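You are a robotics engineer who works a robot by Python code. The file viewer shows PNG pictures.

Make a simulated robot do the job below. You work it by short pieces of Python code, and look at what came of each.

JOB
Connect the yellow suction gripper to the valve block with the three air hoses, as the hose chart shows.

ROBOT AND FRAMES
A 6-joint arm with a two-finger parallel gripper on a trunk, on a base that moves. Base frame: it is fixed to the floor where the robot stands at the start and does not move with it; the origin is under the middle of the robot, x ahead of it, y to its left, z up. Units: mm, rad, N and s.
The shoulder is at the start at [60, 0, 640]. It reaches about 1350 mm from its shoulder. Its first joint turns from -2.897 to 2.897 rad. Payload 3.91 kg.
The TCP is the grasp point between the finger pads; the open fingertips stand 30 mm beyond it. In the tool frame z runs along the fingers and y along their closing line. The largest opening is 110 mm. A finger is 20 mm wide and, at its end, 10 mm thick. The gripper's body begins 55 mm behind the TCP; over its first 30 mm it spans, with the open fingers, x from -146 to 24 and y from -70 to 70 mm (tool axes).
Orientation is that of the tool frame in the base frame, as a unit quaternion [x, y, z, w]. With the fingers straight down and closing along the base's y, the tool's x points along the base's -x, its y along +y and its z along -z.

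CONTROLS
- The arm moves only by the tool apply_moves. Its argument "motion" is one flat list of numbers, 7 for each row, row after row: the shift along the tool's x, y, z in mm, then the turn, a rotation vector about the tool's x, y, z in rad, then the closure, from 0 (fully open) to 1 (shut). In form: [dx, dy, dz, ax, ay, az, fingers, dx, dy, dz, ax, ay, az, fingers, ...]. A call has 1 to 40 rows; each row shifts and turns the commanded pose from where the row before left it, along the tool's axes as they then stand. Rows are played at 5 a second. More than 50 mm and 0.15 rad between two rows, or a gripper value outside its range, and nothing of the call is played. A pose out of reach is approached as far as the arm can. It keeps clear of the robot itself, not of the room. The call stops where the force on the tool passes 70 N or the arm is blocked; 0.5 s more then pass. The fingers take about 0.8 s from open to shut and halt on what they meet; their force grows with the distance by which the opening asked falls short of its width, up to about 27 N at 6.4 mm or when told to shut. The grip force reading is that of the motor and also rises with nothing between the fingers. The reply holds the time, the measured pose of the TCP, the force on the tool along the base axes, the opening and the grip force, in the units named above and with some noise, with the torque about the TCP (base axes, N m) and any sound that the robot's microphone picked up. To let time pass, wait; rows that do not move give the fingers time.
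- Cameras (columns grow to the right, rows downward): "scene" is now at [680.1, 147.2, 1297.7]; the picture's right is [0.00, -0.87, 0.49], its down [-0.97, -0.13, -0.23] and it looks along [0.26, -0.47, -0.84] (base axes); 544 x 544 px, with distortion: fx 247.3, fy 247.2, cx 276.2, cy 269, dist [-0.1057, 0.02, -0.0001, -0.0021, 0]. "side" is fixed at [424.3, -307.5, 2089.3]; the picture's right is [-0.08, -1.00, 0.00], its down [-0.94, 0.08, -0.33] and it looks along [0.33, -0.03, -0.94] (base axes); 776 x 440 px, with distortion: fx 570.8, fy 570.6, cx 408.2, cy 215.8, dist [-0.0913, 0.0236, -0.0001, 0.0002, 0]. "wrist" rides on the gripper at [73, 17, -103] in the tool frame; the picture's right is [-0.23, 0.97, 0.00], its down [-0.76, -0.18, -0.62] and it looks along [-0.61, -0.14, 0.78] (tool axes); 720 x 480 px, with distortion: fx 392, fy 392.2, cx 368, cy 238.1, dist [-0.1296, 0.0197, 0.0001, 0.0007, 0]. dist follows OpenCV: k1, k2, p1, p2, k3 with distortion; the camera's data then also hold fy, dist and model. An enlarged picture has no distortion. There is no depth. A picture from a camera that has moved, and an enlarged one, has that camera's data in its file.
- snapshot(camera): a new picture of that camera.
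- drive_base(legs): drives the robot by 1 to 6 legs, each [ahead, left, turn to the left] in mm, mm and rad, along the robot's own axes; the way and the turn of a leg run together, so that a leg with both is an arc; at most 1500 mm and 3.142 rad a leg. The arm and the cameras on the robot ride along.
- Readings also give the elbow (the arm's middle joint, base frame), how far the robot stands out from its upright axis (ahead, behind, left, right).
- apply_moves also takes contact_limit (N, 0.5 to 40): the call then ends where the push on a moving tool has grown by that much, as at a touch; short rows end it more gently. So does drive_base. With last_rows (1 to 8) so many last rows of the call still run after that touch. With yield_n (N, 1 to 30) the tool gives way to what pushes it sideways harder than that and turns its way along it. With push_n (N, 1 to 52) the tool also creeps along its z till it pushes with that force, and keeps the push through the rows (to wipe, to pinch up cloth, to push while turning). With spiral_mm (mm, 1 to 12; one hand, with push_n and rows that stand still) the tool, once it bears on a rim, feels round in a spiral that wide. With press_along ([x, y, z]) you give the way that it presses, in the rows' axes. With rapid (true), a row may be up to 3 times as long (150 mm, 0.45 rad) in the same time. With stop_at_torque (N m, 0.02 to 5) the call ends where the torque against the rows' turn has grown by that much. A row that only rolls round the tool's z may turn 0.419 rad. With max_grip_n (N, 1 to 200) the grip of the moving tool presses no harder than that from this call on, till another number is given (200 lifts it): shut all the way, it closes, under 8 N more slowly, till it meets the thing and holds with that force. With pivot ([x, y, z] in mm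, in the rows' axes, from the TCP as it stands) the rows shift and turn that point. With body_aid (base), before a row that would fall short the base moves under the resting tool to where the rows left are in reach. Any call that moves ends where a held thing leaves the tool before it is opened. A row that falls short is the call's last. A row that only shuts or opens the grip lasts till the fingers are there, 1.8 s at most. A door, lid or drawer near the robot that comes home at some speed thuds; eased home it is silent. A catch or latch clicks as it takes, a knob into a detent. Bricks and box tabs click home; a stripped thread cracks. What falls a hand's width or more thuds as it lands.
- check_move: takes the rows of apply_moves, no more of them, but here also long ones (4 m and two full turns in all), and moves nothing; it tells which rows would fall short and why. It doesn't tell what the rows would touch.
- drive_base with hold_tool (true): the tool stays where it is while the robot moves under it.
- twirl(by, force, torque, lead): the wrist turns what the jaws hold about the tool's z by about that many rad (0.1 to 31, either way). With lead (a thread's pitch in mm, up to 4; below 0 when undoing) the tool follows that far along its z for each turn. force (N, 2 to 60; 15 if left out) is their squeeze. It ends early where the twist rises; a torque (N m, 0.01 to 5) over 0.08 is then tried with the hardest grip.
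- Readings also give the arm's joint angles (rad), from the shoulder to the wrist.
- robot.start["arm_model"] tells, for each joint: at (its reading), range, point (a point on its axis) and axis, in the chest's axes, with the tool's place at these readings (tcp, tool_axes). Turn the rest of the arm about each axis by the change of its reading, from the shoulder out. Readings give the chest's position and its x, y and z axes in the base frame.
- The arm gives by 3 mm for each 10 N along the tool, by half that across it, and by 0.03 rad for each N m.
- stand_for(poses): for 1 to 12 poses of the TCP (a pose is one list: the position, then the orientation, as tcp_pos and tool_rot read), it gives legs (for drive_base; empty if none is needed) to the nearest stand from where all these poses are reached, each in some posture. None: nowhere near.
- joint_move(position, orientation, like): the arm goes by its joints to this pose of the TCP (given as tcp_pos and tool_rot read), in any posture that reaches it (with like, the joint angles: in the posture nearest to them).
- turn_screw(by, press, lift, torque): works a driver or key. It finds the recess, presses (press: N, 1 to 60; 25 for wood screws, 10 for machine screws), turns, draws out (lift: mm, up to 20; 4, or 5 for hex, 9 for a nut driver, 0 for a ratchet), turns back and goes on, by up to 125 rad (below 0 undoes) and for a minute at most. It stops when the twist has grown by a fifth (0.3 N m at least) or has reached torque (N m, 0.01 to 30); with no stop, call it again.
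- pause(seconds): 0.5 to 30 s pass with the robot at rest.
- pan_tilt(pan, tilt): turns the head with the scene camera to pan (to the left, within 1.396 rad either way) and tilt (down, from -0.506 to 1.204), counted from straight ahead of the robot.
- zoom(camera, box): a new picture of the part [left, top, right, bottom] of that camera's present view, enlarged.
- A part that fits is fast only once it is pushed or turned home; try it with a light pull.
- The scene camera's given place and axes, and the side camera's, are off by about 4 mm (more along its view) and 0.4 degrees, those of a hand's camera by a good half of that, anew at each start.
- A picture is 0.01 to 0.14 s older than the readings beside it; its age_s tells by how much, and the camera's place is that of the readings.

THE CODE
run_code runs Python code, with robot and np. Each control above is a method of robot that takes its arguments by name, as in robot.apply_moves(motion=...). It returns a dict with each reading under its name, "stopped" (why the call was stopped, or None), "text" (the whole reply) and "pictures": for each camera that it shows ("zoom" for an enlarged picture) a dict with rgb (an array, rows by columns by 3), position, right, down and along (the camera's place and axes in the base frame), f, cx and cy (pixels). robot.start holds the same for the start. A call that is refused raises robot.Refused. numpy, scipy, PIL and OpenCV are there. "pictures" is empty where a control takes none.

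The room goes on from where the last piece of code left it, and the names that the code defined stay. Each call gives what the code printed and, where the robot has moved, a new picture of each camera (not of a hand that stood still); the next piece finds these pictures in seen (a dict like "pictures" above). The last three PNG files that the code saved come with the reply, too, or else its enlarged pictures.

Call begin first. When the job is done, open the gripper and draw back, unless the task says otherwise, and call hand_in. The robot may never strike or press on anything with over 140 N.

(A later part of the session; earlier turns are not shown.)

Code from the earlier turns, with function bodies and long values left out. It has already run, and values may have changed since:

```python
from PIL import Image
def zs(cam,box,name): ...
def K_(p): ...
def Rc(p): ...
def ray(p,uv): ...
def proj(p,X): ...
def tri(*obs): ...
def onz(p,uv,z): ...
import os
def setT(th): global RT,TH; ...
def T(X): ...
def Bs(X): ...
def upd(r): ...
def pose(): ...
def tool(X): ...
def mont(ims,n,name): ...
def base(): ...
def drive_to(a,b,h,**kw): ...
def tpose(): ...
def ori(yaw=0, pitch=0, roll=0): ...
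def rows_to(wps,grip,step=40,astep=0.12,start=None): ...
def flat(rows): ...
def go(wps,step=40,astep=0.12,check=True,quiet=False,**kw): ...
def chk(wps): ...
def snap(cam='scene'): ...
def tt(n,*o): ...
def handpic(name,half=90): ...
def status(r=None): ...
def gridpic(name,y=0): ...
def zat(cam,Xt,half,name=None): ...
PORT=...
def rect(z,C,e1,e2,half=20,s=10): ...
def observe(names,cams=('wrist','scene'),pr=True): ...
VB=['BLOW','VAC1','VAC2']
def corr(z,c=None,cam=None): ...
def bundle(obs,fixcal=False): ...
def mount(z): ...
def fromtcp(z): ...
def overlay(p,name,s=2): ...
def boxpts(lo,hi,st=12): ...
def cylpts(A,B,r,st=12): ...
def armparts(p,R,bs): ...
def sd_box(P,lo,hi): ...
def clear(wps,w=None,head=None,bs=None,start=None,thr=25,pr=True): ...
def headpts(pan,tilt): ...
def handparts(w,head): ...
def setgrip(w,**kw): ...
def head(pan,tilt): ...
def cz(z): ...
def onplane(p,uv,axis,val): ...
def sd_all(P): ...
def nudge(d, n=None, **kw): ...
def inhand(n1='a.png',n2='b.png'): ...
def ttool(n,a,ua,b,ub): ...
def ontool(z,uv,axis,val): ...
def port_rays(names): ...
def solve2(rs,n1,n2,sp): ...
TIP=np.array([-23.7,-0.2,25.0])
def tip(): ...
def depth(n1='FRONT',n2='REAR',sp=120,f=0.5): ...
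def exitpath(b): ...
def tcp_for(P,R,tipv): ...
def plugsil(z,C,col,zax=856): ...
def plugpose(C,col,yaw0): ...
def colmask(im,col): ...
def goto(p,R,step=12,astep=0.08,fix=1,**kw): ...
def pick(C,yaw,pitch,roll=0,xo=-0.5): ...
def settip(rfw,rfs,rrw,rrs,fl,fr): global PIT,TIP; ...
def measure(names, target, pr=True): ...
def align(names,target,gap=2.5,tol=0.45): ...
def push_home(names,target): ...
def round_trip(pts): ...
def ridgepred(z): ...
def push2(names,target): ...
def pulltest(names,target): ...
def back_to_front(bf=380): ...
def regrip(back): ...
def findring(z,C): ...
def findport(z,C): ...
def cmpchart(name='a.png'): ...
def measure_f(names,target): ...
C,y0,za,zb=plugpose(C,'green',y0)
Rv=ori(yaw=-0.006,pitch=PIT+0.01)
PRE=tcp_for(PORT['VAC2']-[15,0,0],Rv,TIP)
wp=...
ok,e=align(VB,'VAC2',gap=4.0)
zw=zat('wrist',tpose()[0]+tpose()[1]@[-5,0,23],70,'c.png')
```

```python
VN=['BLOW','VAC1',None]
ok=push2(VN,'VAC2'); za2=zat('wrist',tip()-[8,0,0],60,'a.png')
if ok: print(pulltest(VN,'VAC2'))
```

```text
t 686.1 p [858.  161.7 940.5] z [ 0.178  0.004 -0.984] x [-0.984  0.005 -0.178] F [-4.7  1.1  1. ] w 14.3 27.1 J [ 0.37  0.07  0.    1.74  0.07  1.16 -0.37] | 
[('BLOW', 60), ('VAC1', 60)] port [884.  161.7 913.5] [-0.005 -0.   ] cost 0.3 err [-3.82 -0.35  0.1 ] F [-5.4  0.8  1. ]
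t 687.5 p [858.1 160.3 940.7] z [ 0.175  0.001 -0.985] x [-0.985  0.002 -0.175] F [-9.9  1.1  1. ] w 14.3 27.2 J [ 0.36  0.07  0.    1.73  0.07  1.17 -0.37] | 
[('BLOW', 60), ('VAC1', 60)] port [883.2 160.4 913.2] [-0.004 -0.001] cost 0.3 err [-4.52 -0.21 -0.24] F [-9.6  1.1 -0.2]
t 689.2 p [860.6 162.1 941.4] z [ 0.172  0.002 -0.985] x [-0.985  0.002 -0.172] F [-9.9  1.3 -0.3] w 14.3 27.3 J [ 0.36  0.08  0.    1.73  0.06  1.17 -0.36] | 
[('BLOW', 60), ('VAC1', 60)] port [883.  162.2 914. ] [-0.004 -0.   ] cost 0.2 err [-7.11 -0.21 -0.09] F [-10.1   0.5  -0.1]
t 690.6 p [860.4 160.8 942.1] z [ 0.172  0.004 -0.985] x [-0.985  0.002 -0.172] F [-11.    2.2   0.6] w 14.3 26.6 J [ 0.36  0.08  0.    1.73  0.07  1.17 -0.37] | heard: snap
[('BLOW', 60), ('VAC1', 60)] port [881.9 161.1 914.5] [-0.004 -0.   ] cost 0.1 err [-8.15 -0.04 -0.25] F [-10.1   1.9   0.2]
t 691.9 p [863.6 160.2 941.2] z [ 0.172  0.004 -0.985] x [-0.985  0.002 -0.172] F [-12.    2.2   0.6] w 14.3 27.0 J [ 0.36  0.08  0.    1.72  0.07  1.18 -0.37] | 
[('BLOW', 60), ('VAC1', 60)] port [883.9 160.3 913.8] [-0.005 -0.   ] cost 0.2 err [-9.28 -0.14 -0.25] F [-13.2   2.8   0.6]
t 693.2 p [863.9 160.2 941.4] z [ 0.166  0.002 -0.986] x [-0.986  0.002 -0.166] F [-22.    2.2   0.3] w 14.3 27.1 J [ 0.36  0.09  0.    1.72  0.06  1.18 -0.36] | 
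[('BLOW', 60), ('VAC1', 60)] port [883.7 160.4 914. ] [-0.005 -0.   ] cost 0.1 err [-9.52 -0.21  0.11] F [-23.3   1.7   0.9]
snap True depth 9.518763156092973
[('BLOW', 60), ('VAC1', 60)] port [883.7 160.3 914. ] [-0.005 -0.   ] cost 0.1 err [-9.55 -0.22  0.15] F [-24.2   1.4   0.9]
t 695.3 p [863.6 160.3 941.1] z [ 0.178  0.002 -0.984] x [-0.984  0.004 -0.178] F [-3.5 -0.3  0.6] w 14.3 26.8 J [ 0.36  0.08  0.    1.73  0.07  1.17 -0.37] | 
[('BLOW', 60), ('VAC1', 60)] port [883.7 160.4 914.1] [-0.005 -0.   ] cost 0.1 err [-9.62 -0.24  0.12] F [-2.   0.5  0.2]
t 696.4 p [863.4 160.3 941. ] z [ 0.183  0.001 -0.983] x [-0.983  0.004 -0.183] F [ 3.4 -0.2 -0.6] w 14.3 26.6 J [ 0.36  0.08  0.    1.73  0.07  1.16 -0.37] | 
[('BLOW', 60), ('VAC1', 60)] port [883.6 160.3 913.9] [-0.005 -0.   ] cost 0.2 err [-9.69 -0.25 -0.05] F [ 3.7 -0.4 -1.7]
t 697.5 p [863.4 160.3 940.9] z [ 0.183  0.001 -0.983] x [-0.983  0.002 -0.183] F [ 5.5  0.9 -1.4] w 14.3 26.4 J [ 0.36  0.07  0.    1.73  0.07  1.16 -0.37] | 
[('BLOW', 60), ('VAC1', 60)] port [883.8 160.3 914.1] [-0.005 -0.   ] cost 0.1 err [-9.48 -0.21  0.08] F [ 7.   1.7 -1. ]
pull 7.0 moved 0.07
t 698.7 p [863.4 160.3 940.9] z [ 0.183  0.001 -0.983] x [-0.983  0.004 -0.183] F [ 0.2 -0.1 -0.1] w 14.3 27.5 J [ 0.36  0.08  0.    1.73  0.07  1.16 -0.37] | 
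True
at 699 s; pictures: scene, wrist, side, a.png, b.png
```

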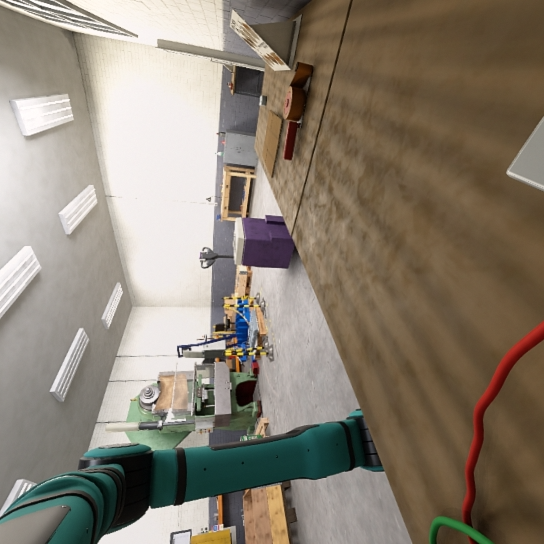

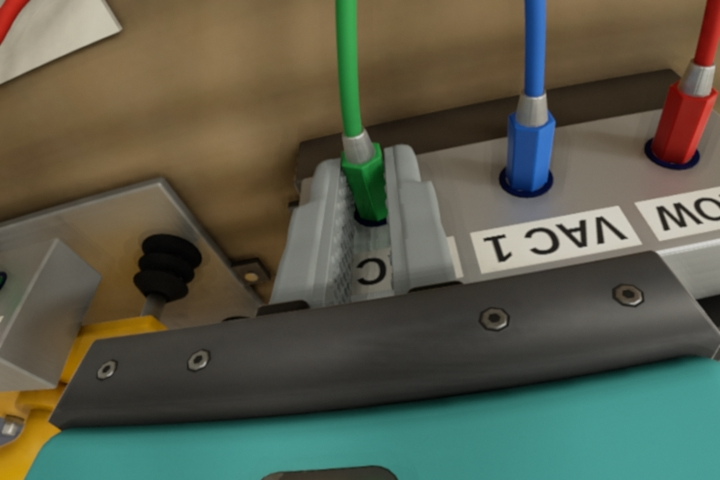

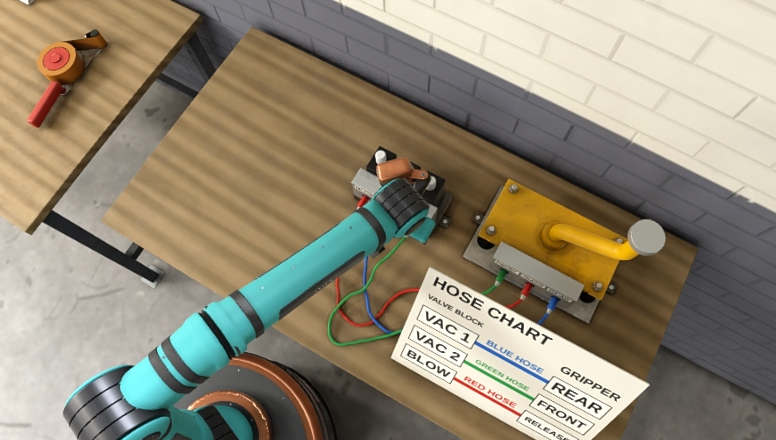

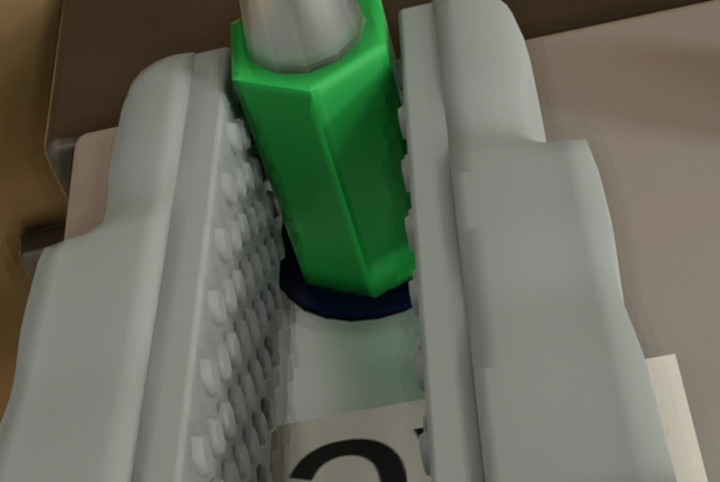

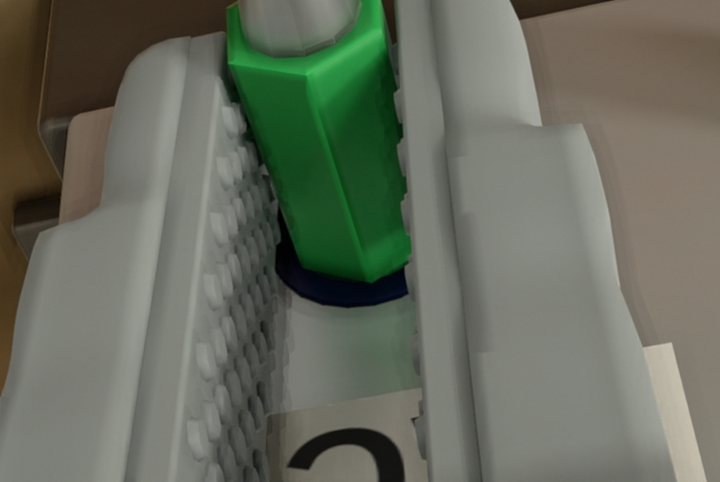

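```python
setgrip(26); nudge([-4,0,0]); nudge([-12,0,40],n=4,contact_limit=5)
wp=[([810,220,1060],ori(pitch=0.15)),([762,220,1130],ori())]; clear(wp); go(wp); head(0,0); setgrip(110)
upd(robot.pause(seconds=1)); zat('scene',PORT['VAC1']-[15,0,0],88,'a.png')
wp=[([762,220,1230],ori()),([760,-119,1230],ori())]; bb=clear(wp); r=chk(wp)
if not bb and 'every row' in r['text']:
    go(wp); upd(robot.pause(seconds=1)); zat('scene',PORT['RELEASE']-[15,0,0],62,'b.png')
```

```text
t 700.0 p [859.9 160.8 939.9] z [ 0.182  0.003 -0.983] x [-0.983  0.005 -0.182] F [-0.6 -0.4 -0.3] w 25.7 0.1 J [ 0.37  0.07  0.    1.74  0.07  1.16 -0.37] | 
t 702.2 p [847.5 160.2 981.6] z [ 0.182  0.003 -0.983] x [-0.983  0.005 -0.182] F [-0.   0.9  0.4] w 25.7 0.0 J [ 0.37  0.04  0.    1.69  0.07  1.23 -0.37] | 
clearance: [('fing', 'vb', 20.1, [847, 160, 982])]
t 704.1 p [ 761.6  221.9 1130.3] z [-0.001  0.002 -1.   ] x [-1.    -0.003  0.001] F [-0.1  1.5 -0.3] w 25.7 0.1 J [ 0.3  -0.05  0.    1.52  0.    1.67 -0.29] | 
clearance: []
every row is in reach
t 712.2 p [ 759.7 -119.5 1230.8] z [ 0.004 -0.005 -1.   ] x [-1.    -0.003 -0.004] F [0.7 0.6 0.5] w 110.1 0.0 J [ 0.77  0.33  0.    0.85  0.    1.96 -0.75] |
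at 713 s; pictures: scene, wrist, side, a.png, b.png
```

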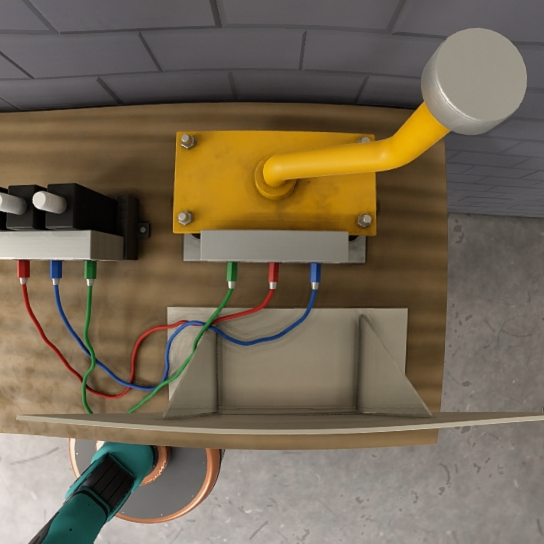

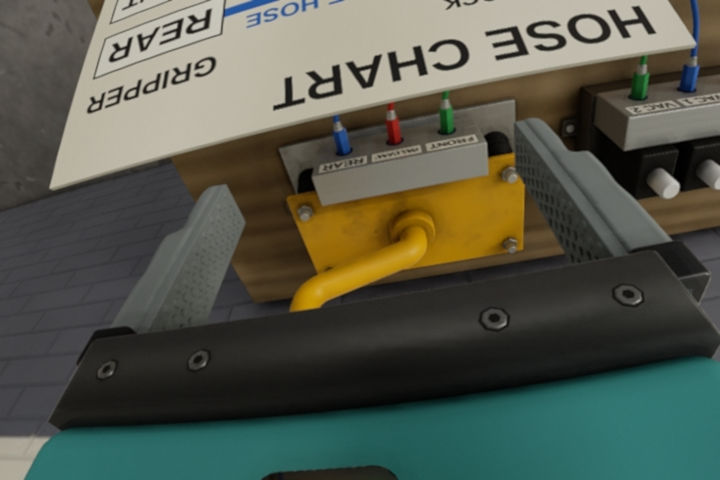

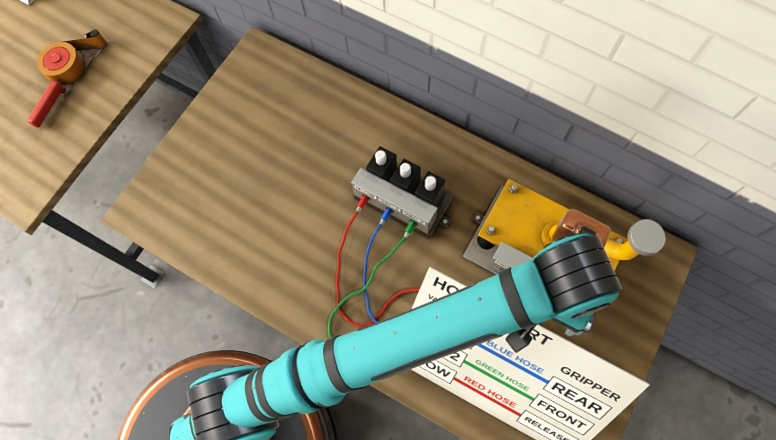

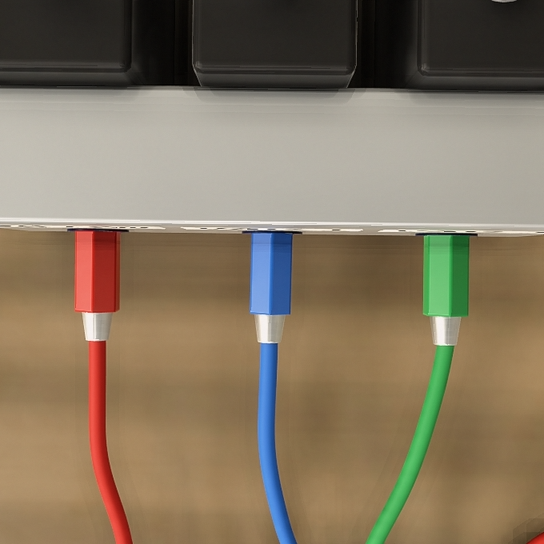

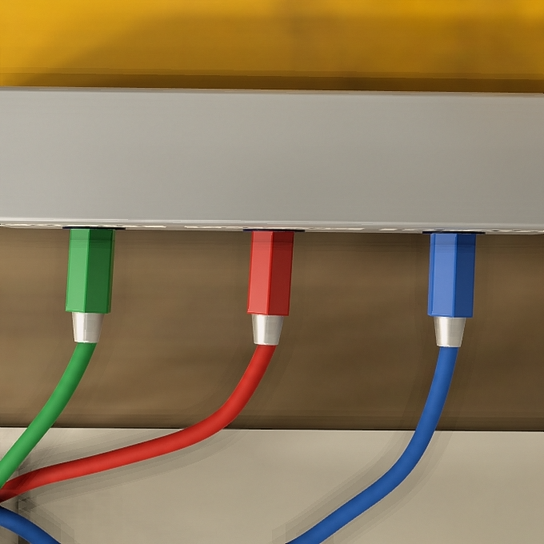

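```python
wp=[([720,150,1250],ori(pitch=0.05)),([600,520,1260],ori(yaw=0.3,pitch=0.15))]; clear(wp); go(wp)
drive_to(20,380,0); upd(robot.pause(seconds=2)); status()
cmpchart('z.png'); os.remove('z.png')
zs('side',[320,160,660,440],'a.png'); zs('side',[345,165,455,250],'b.png'); zs('side',[480,240,600,330],'c.png')
```

```text
clearance: []
t 717.8 p [ 597.9  519.  1260.9] z [ 0.142  0.05  -0.989] x [-0.944 -0.293 -0.15 ] F [-0.8  0.7  0.3] w 110.1 0.1 J [-0.35 -0.29  0.    1.49 -0.01  1.79  0.06] | 
drive None [ 21.827 379.538  -0.001]
t 721.6 p [ 455.6  517.3 1261.7] z [ 0.142  0.045 -0.989] x [-0.948 -0.282 -0.149] F [-0.8 -0.2 -0.1] w 110.1 0.0 J [-0.35 -0.29  0.    1.48 -0.01  1.8   0.06] | mean force: [-0.06, -0.21, 0.02]
HOSE -0.9 1.9 0.99
BLOW -0.4 1.9 0.98
REAR -0.1 0.9 0.99
tape -0.1 0.1 1.0
at 722 s; pictures: scene, wrist, side, a.png, b.png, c.png
```

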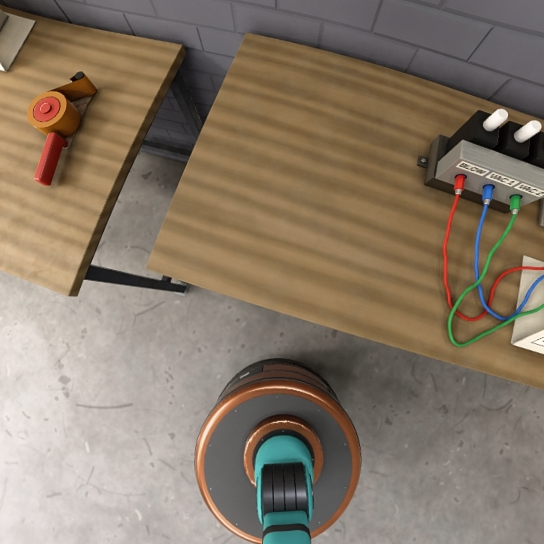

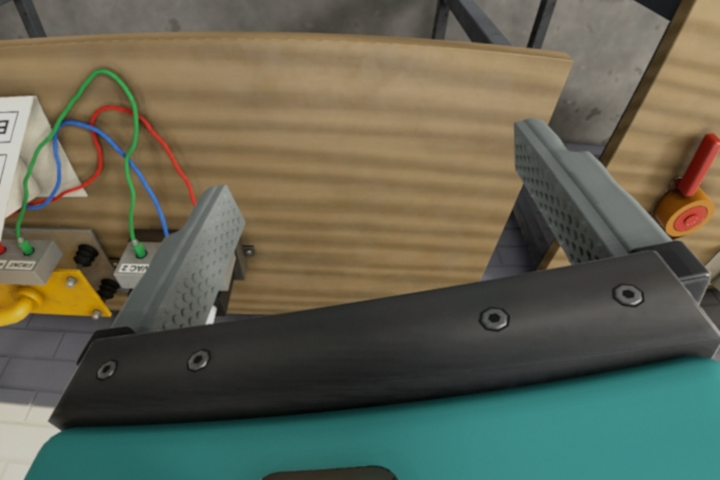

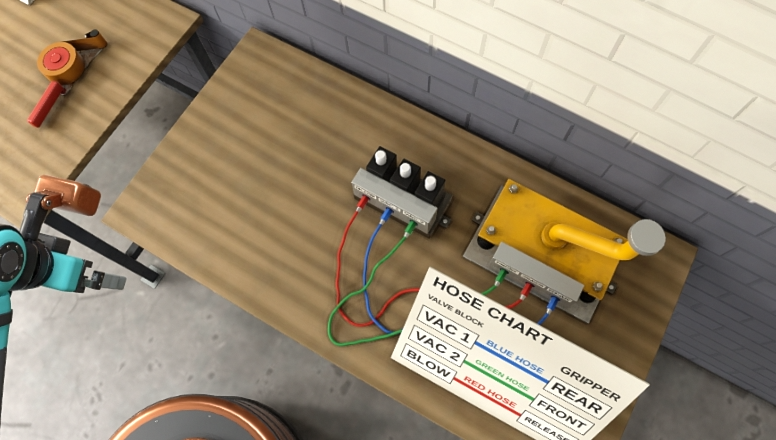

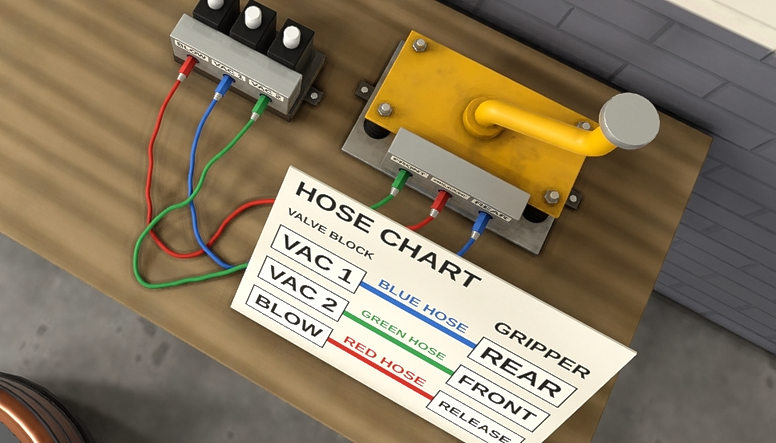

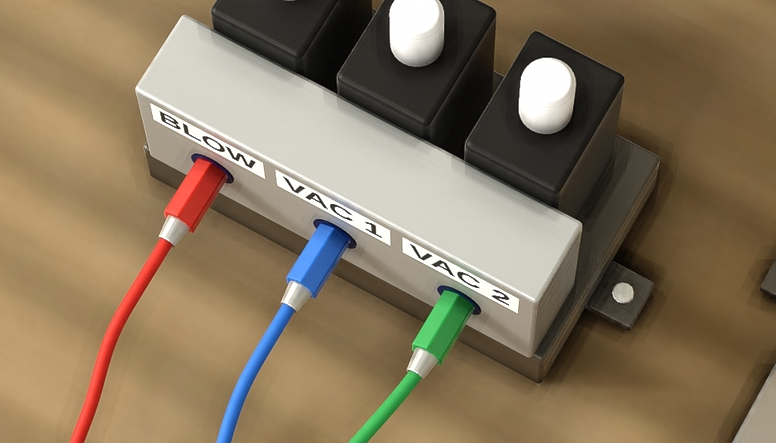

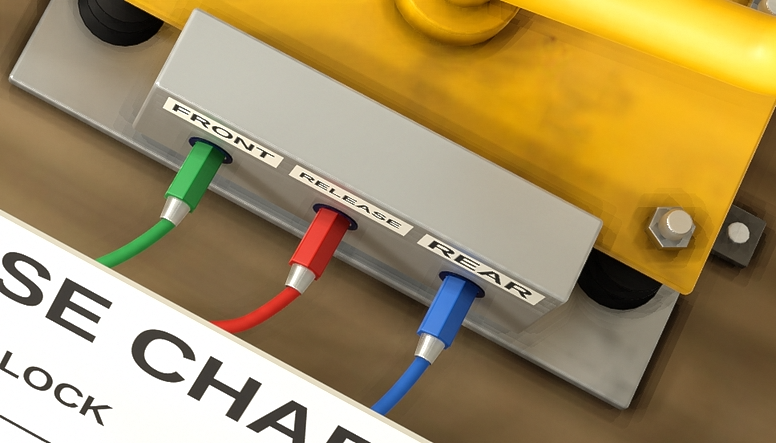

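Request:
hand_in()

```text
Handed in.
```

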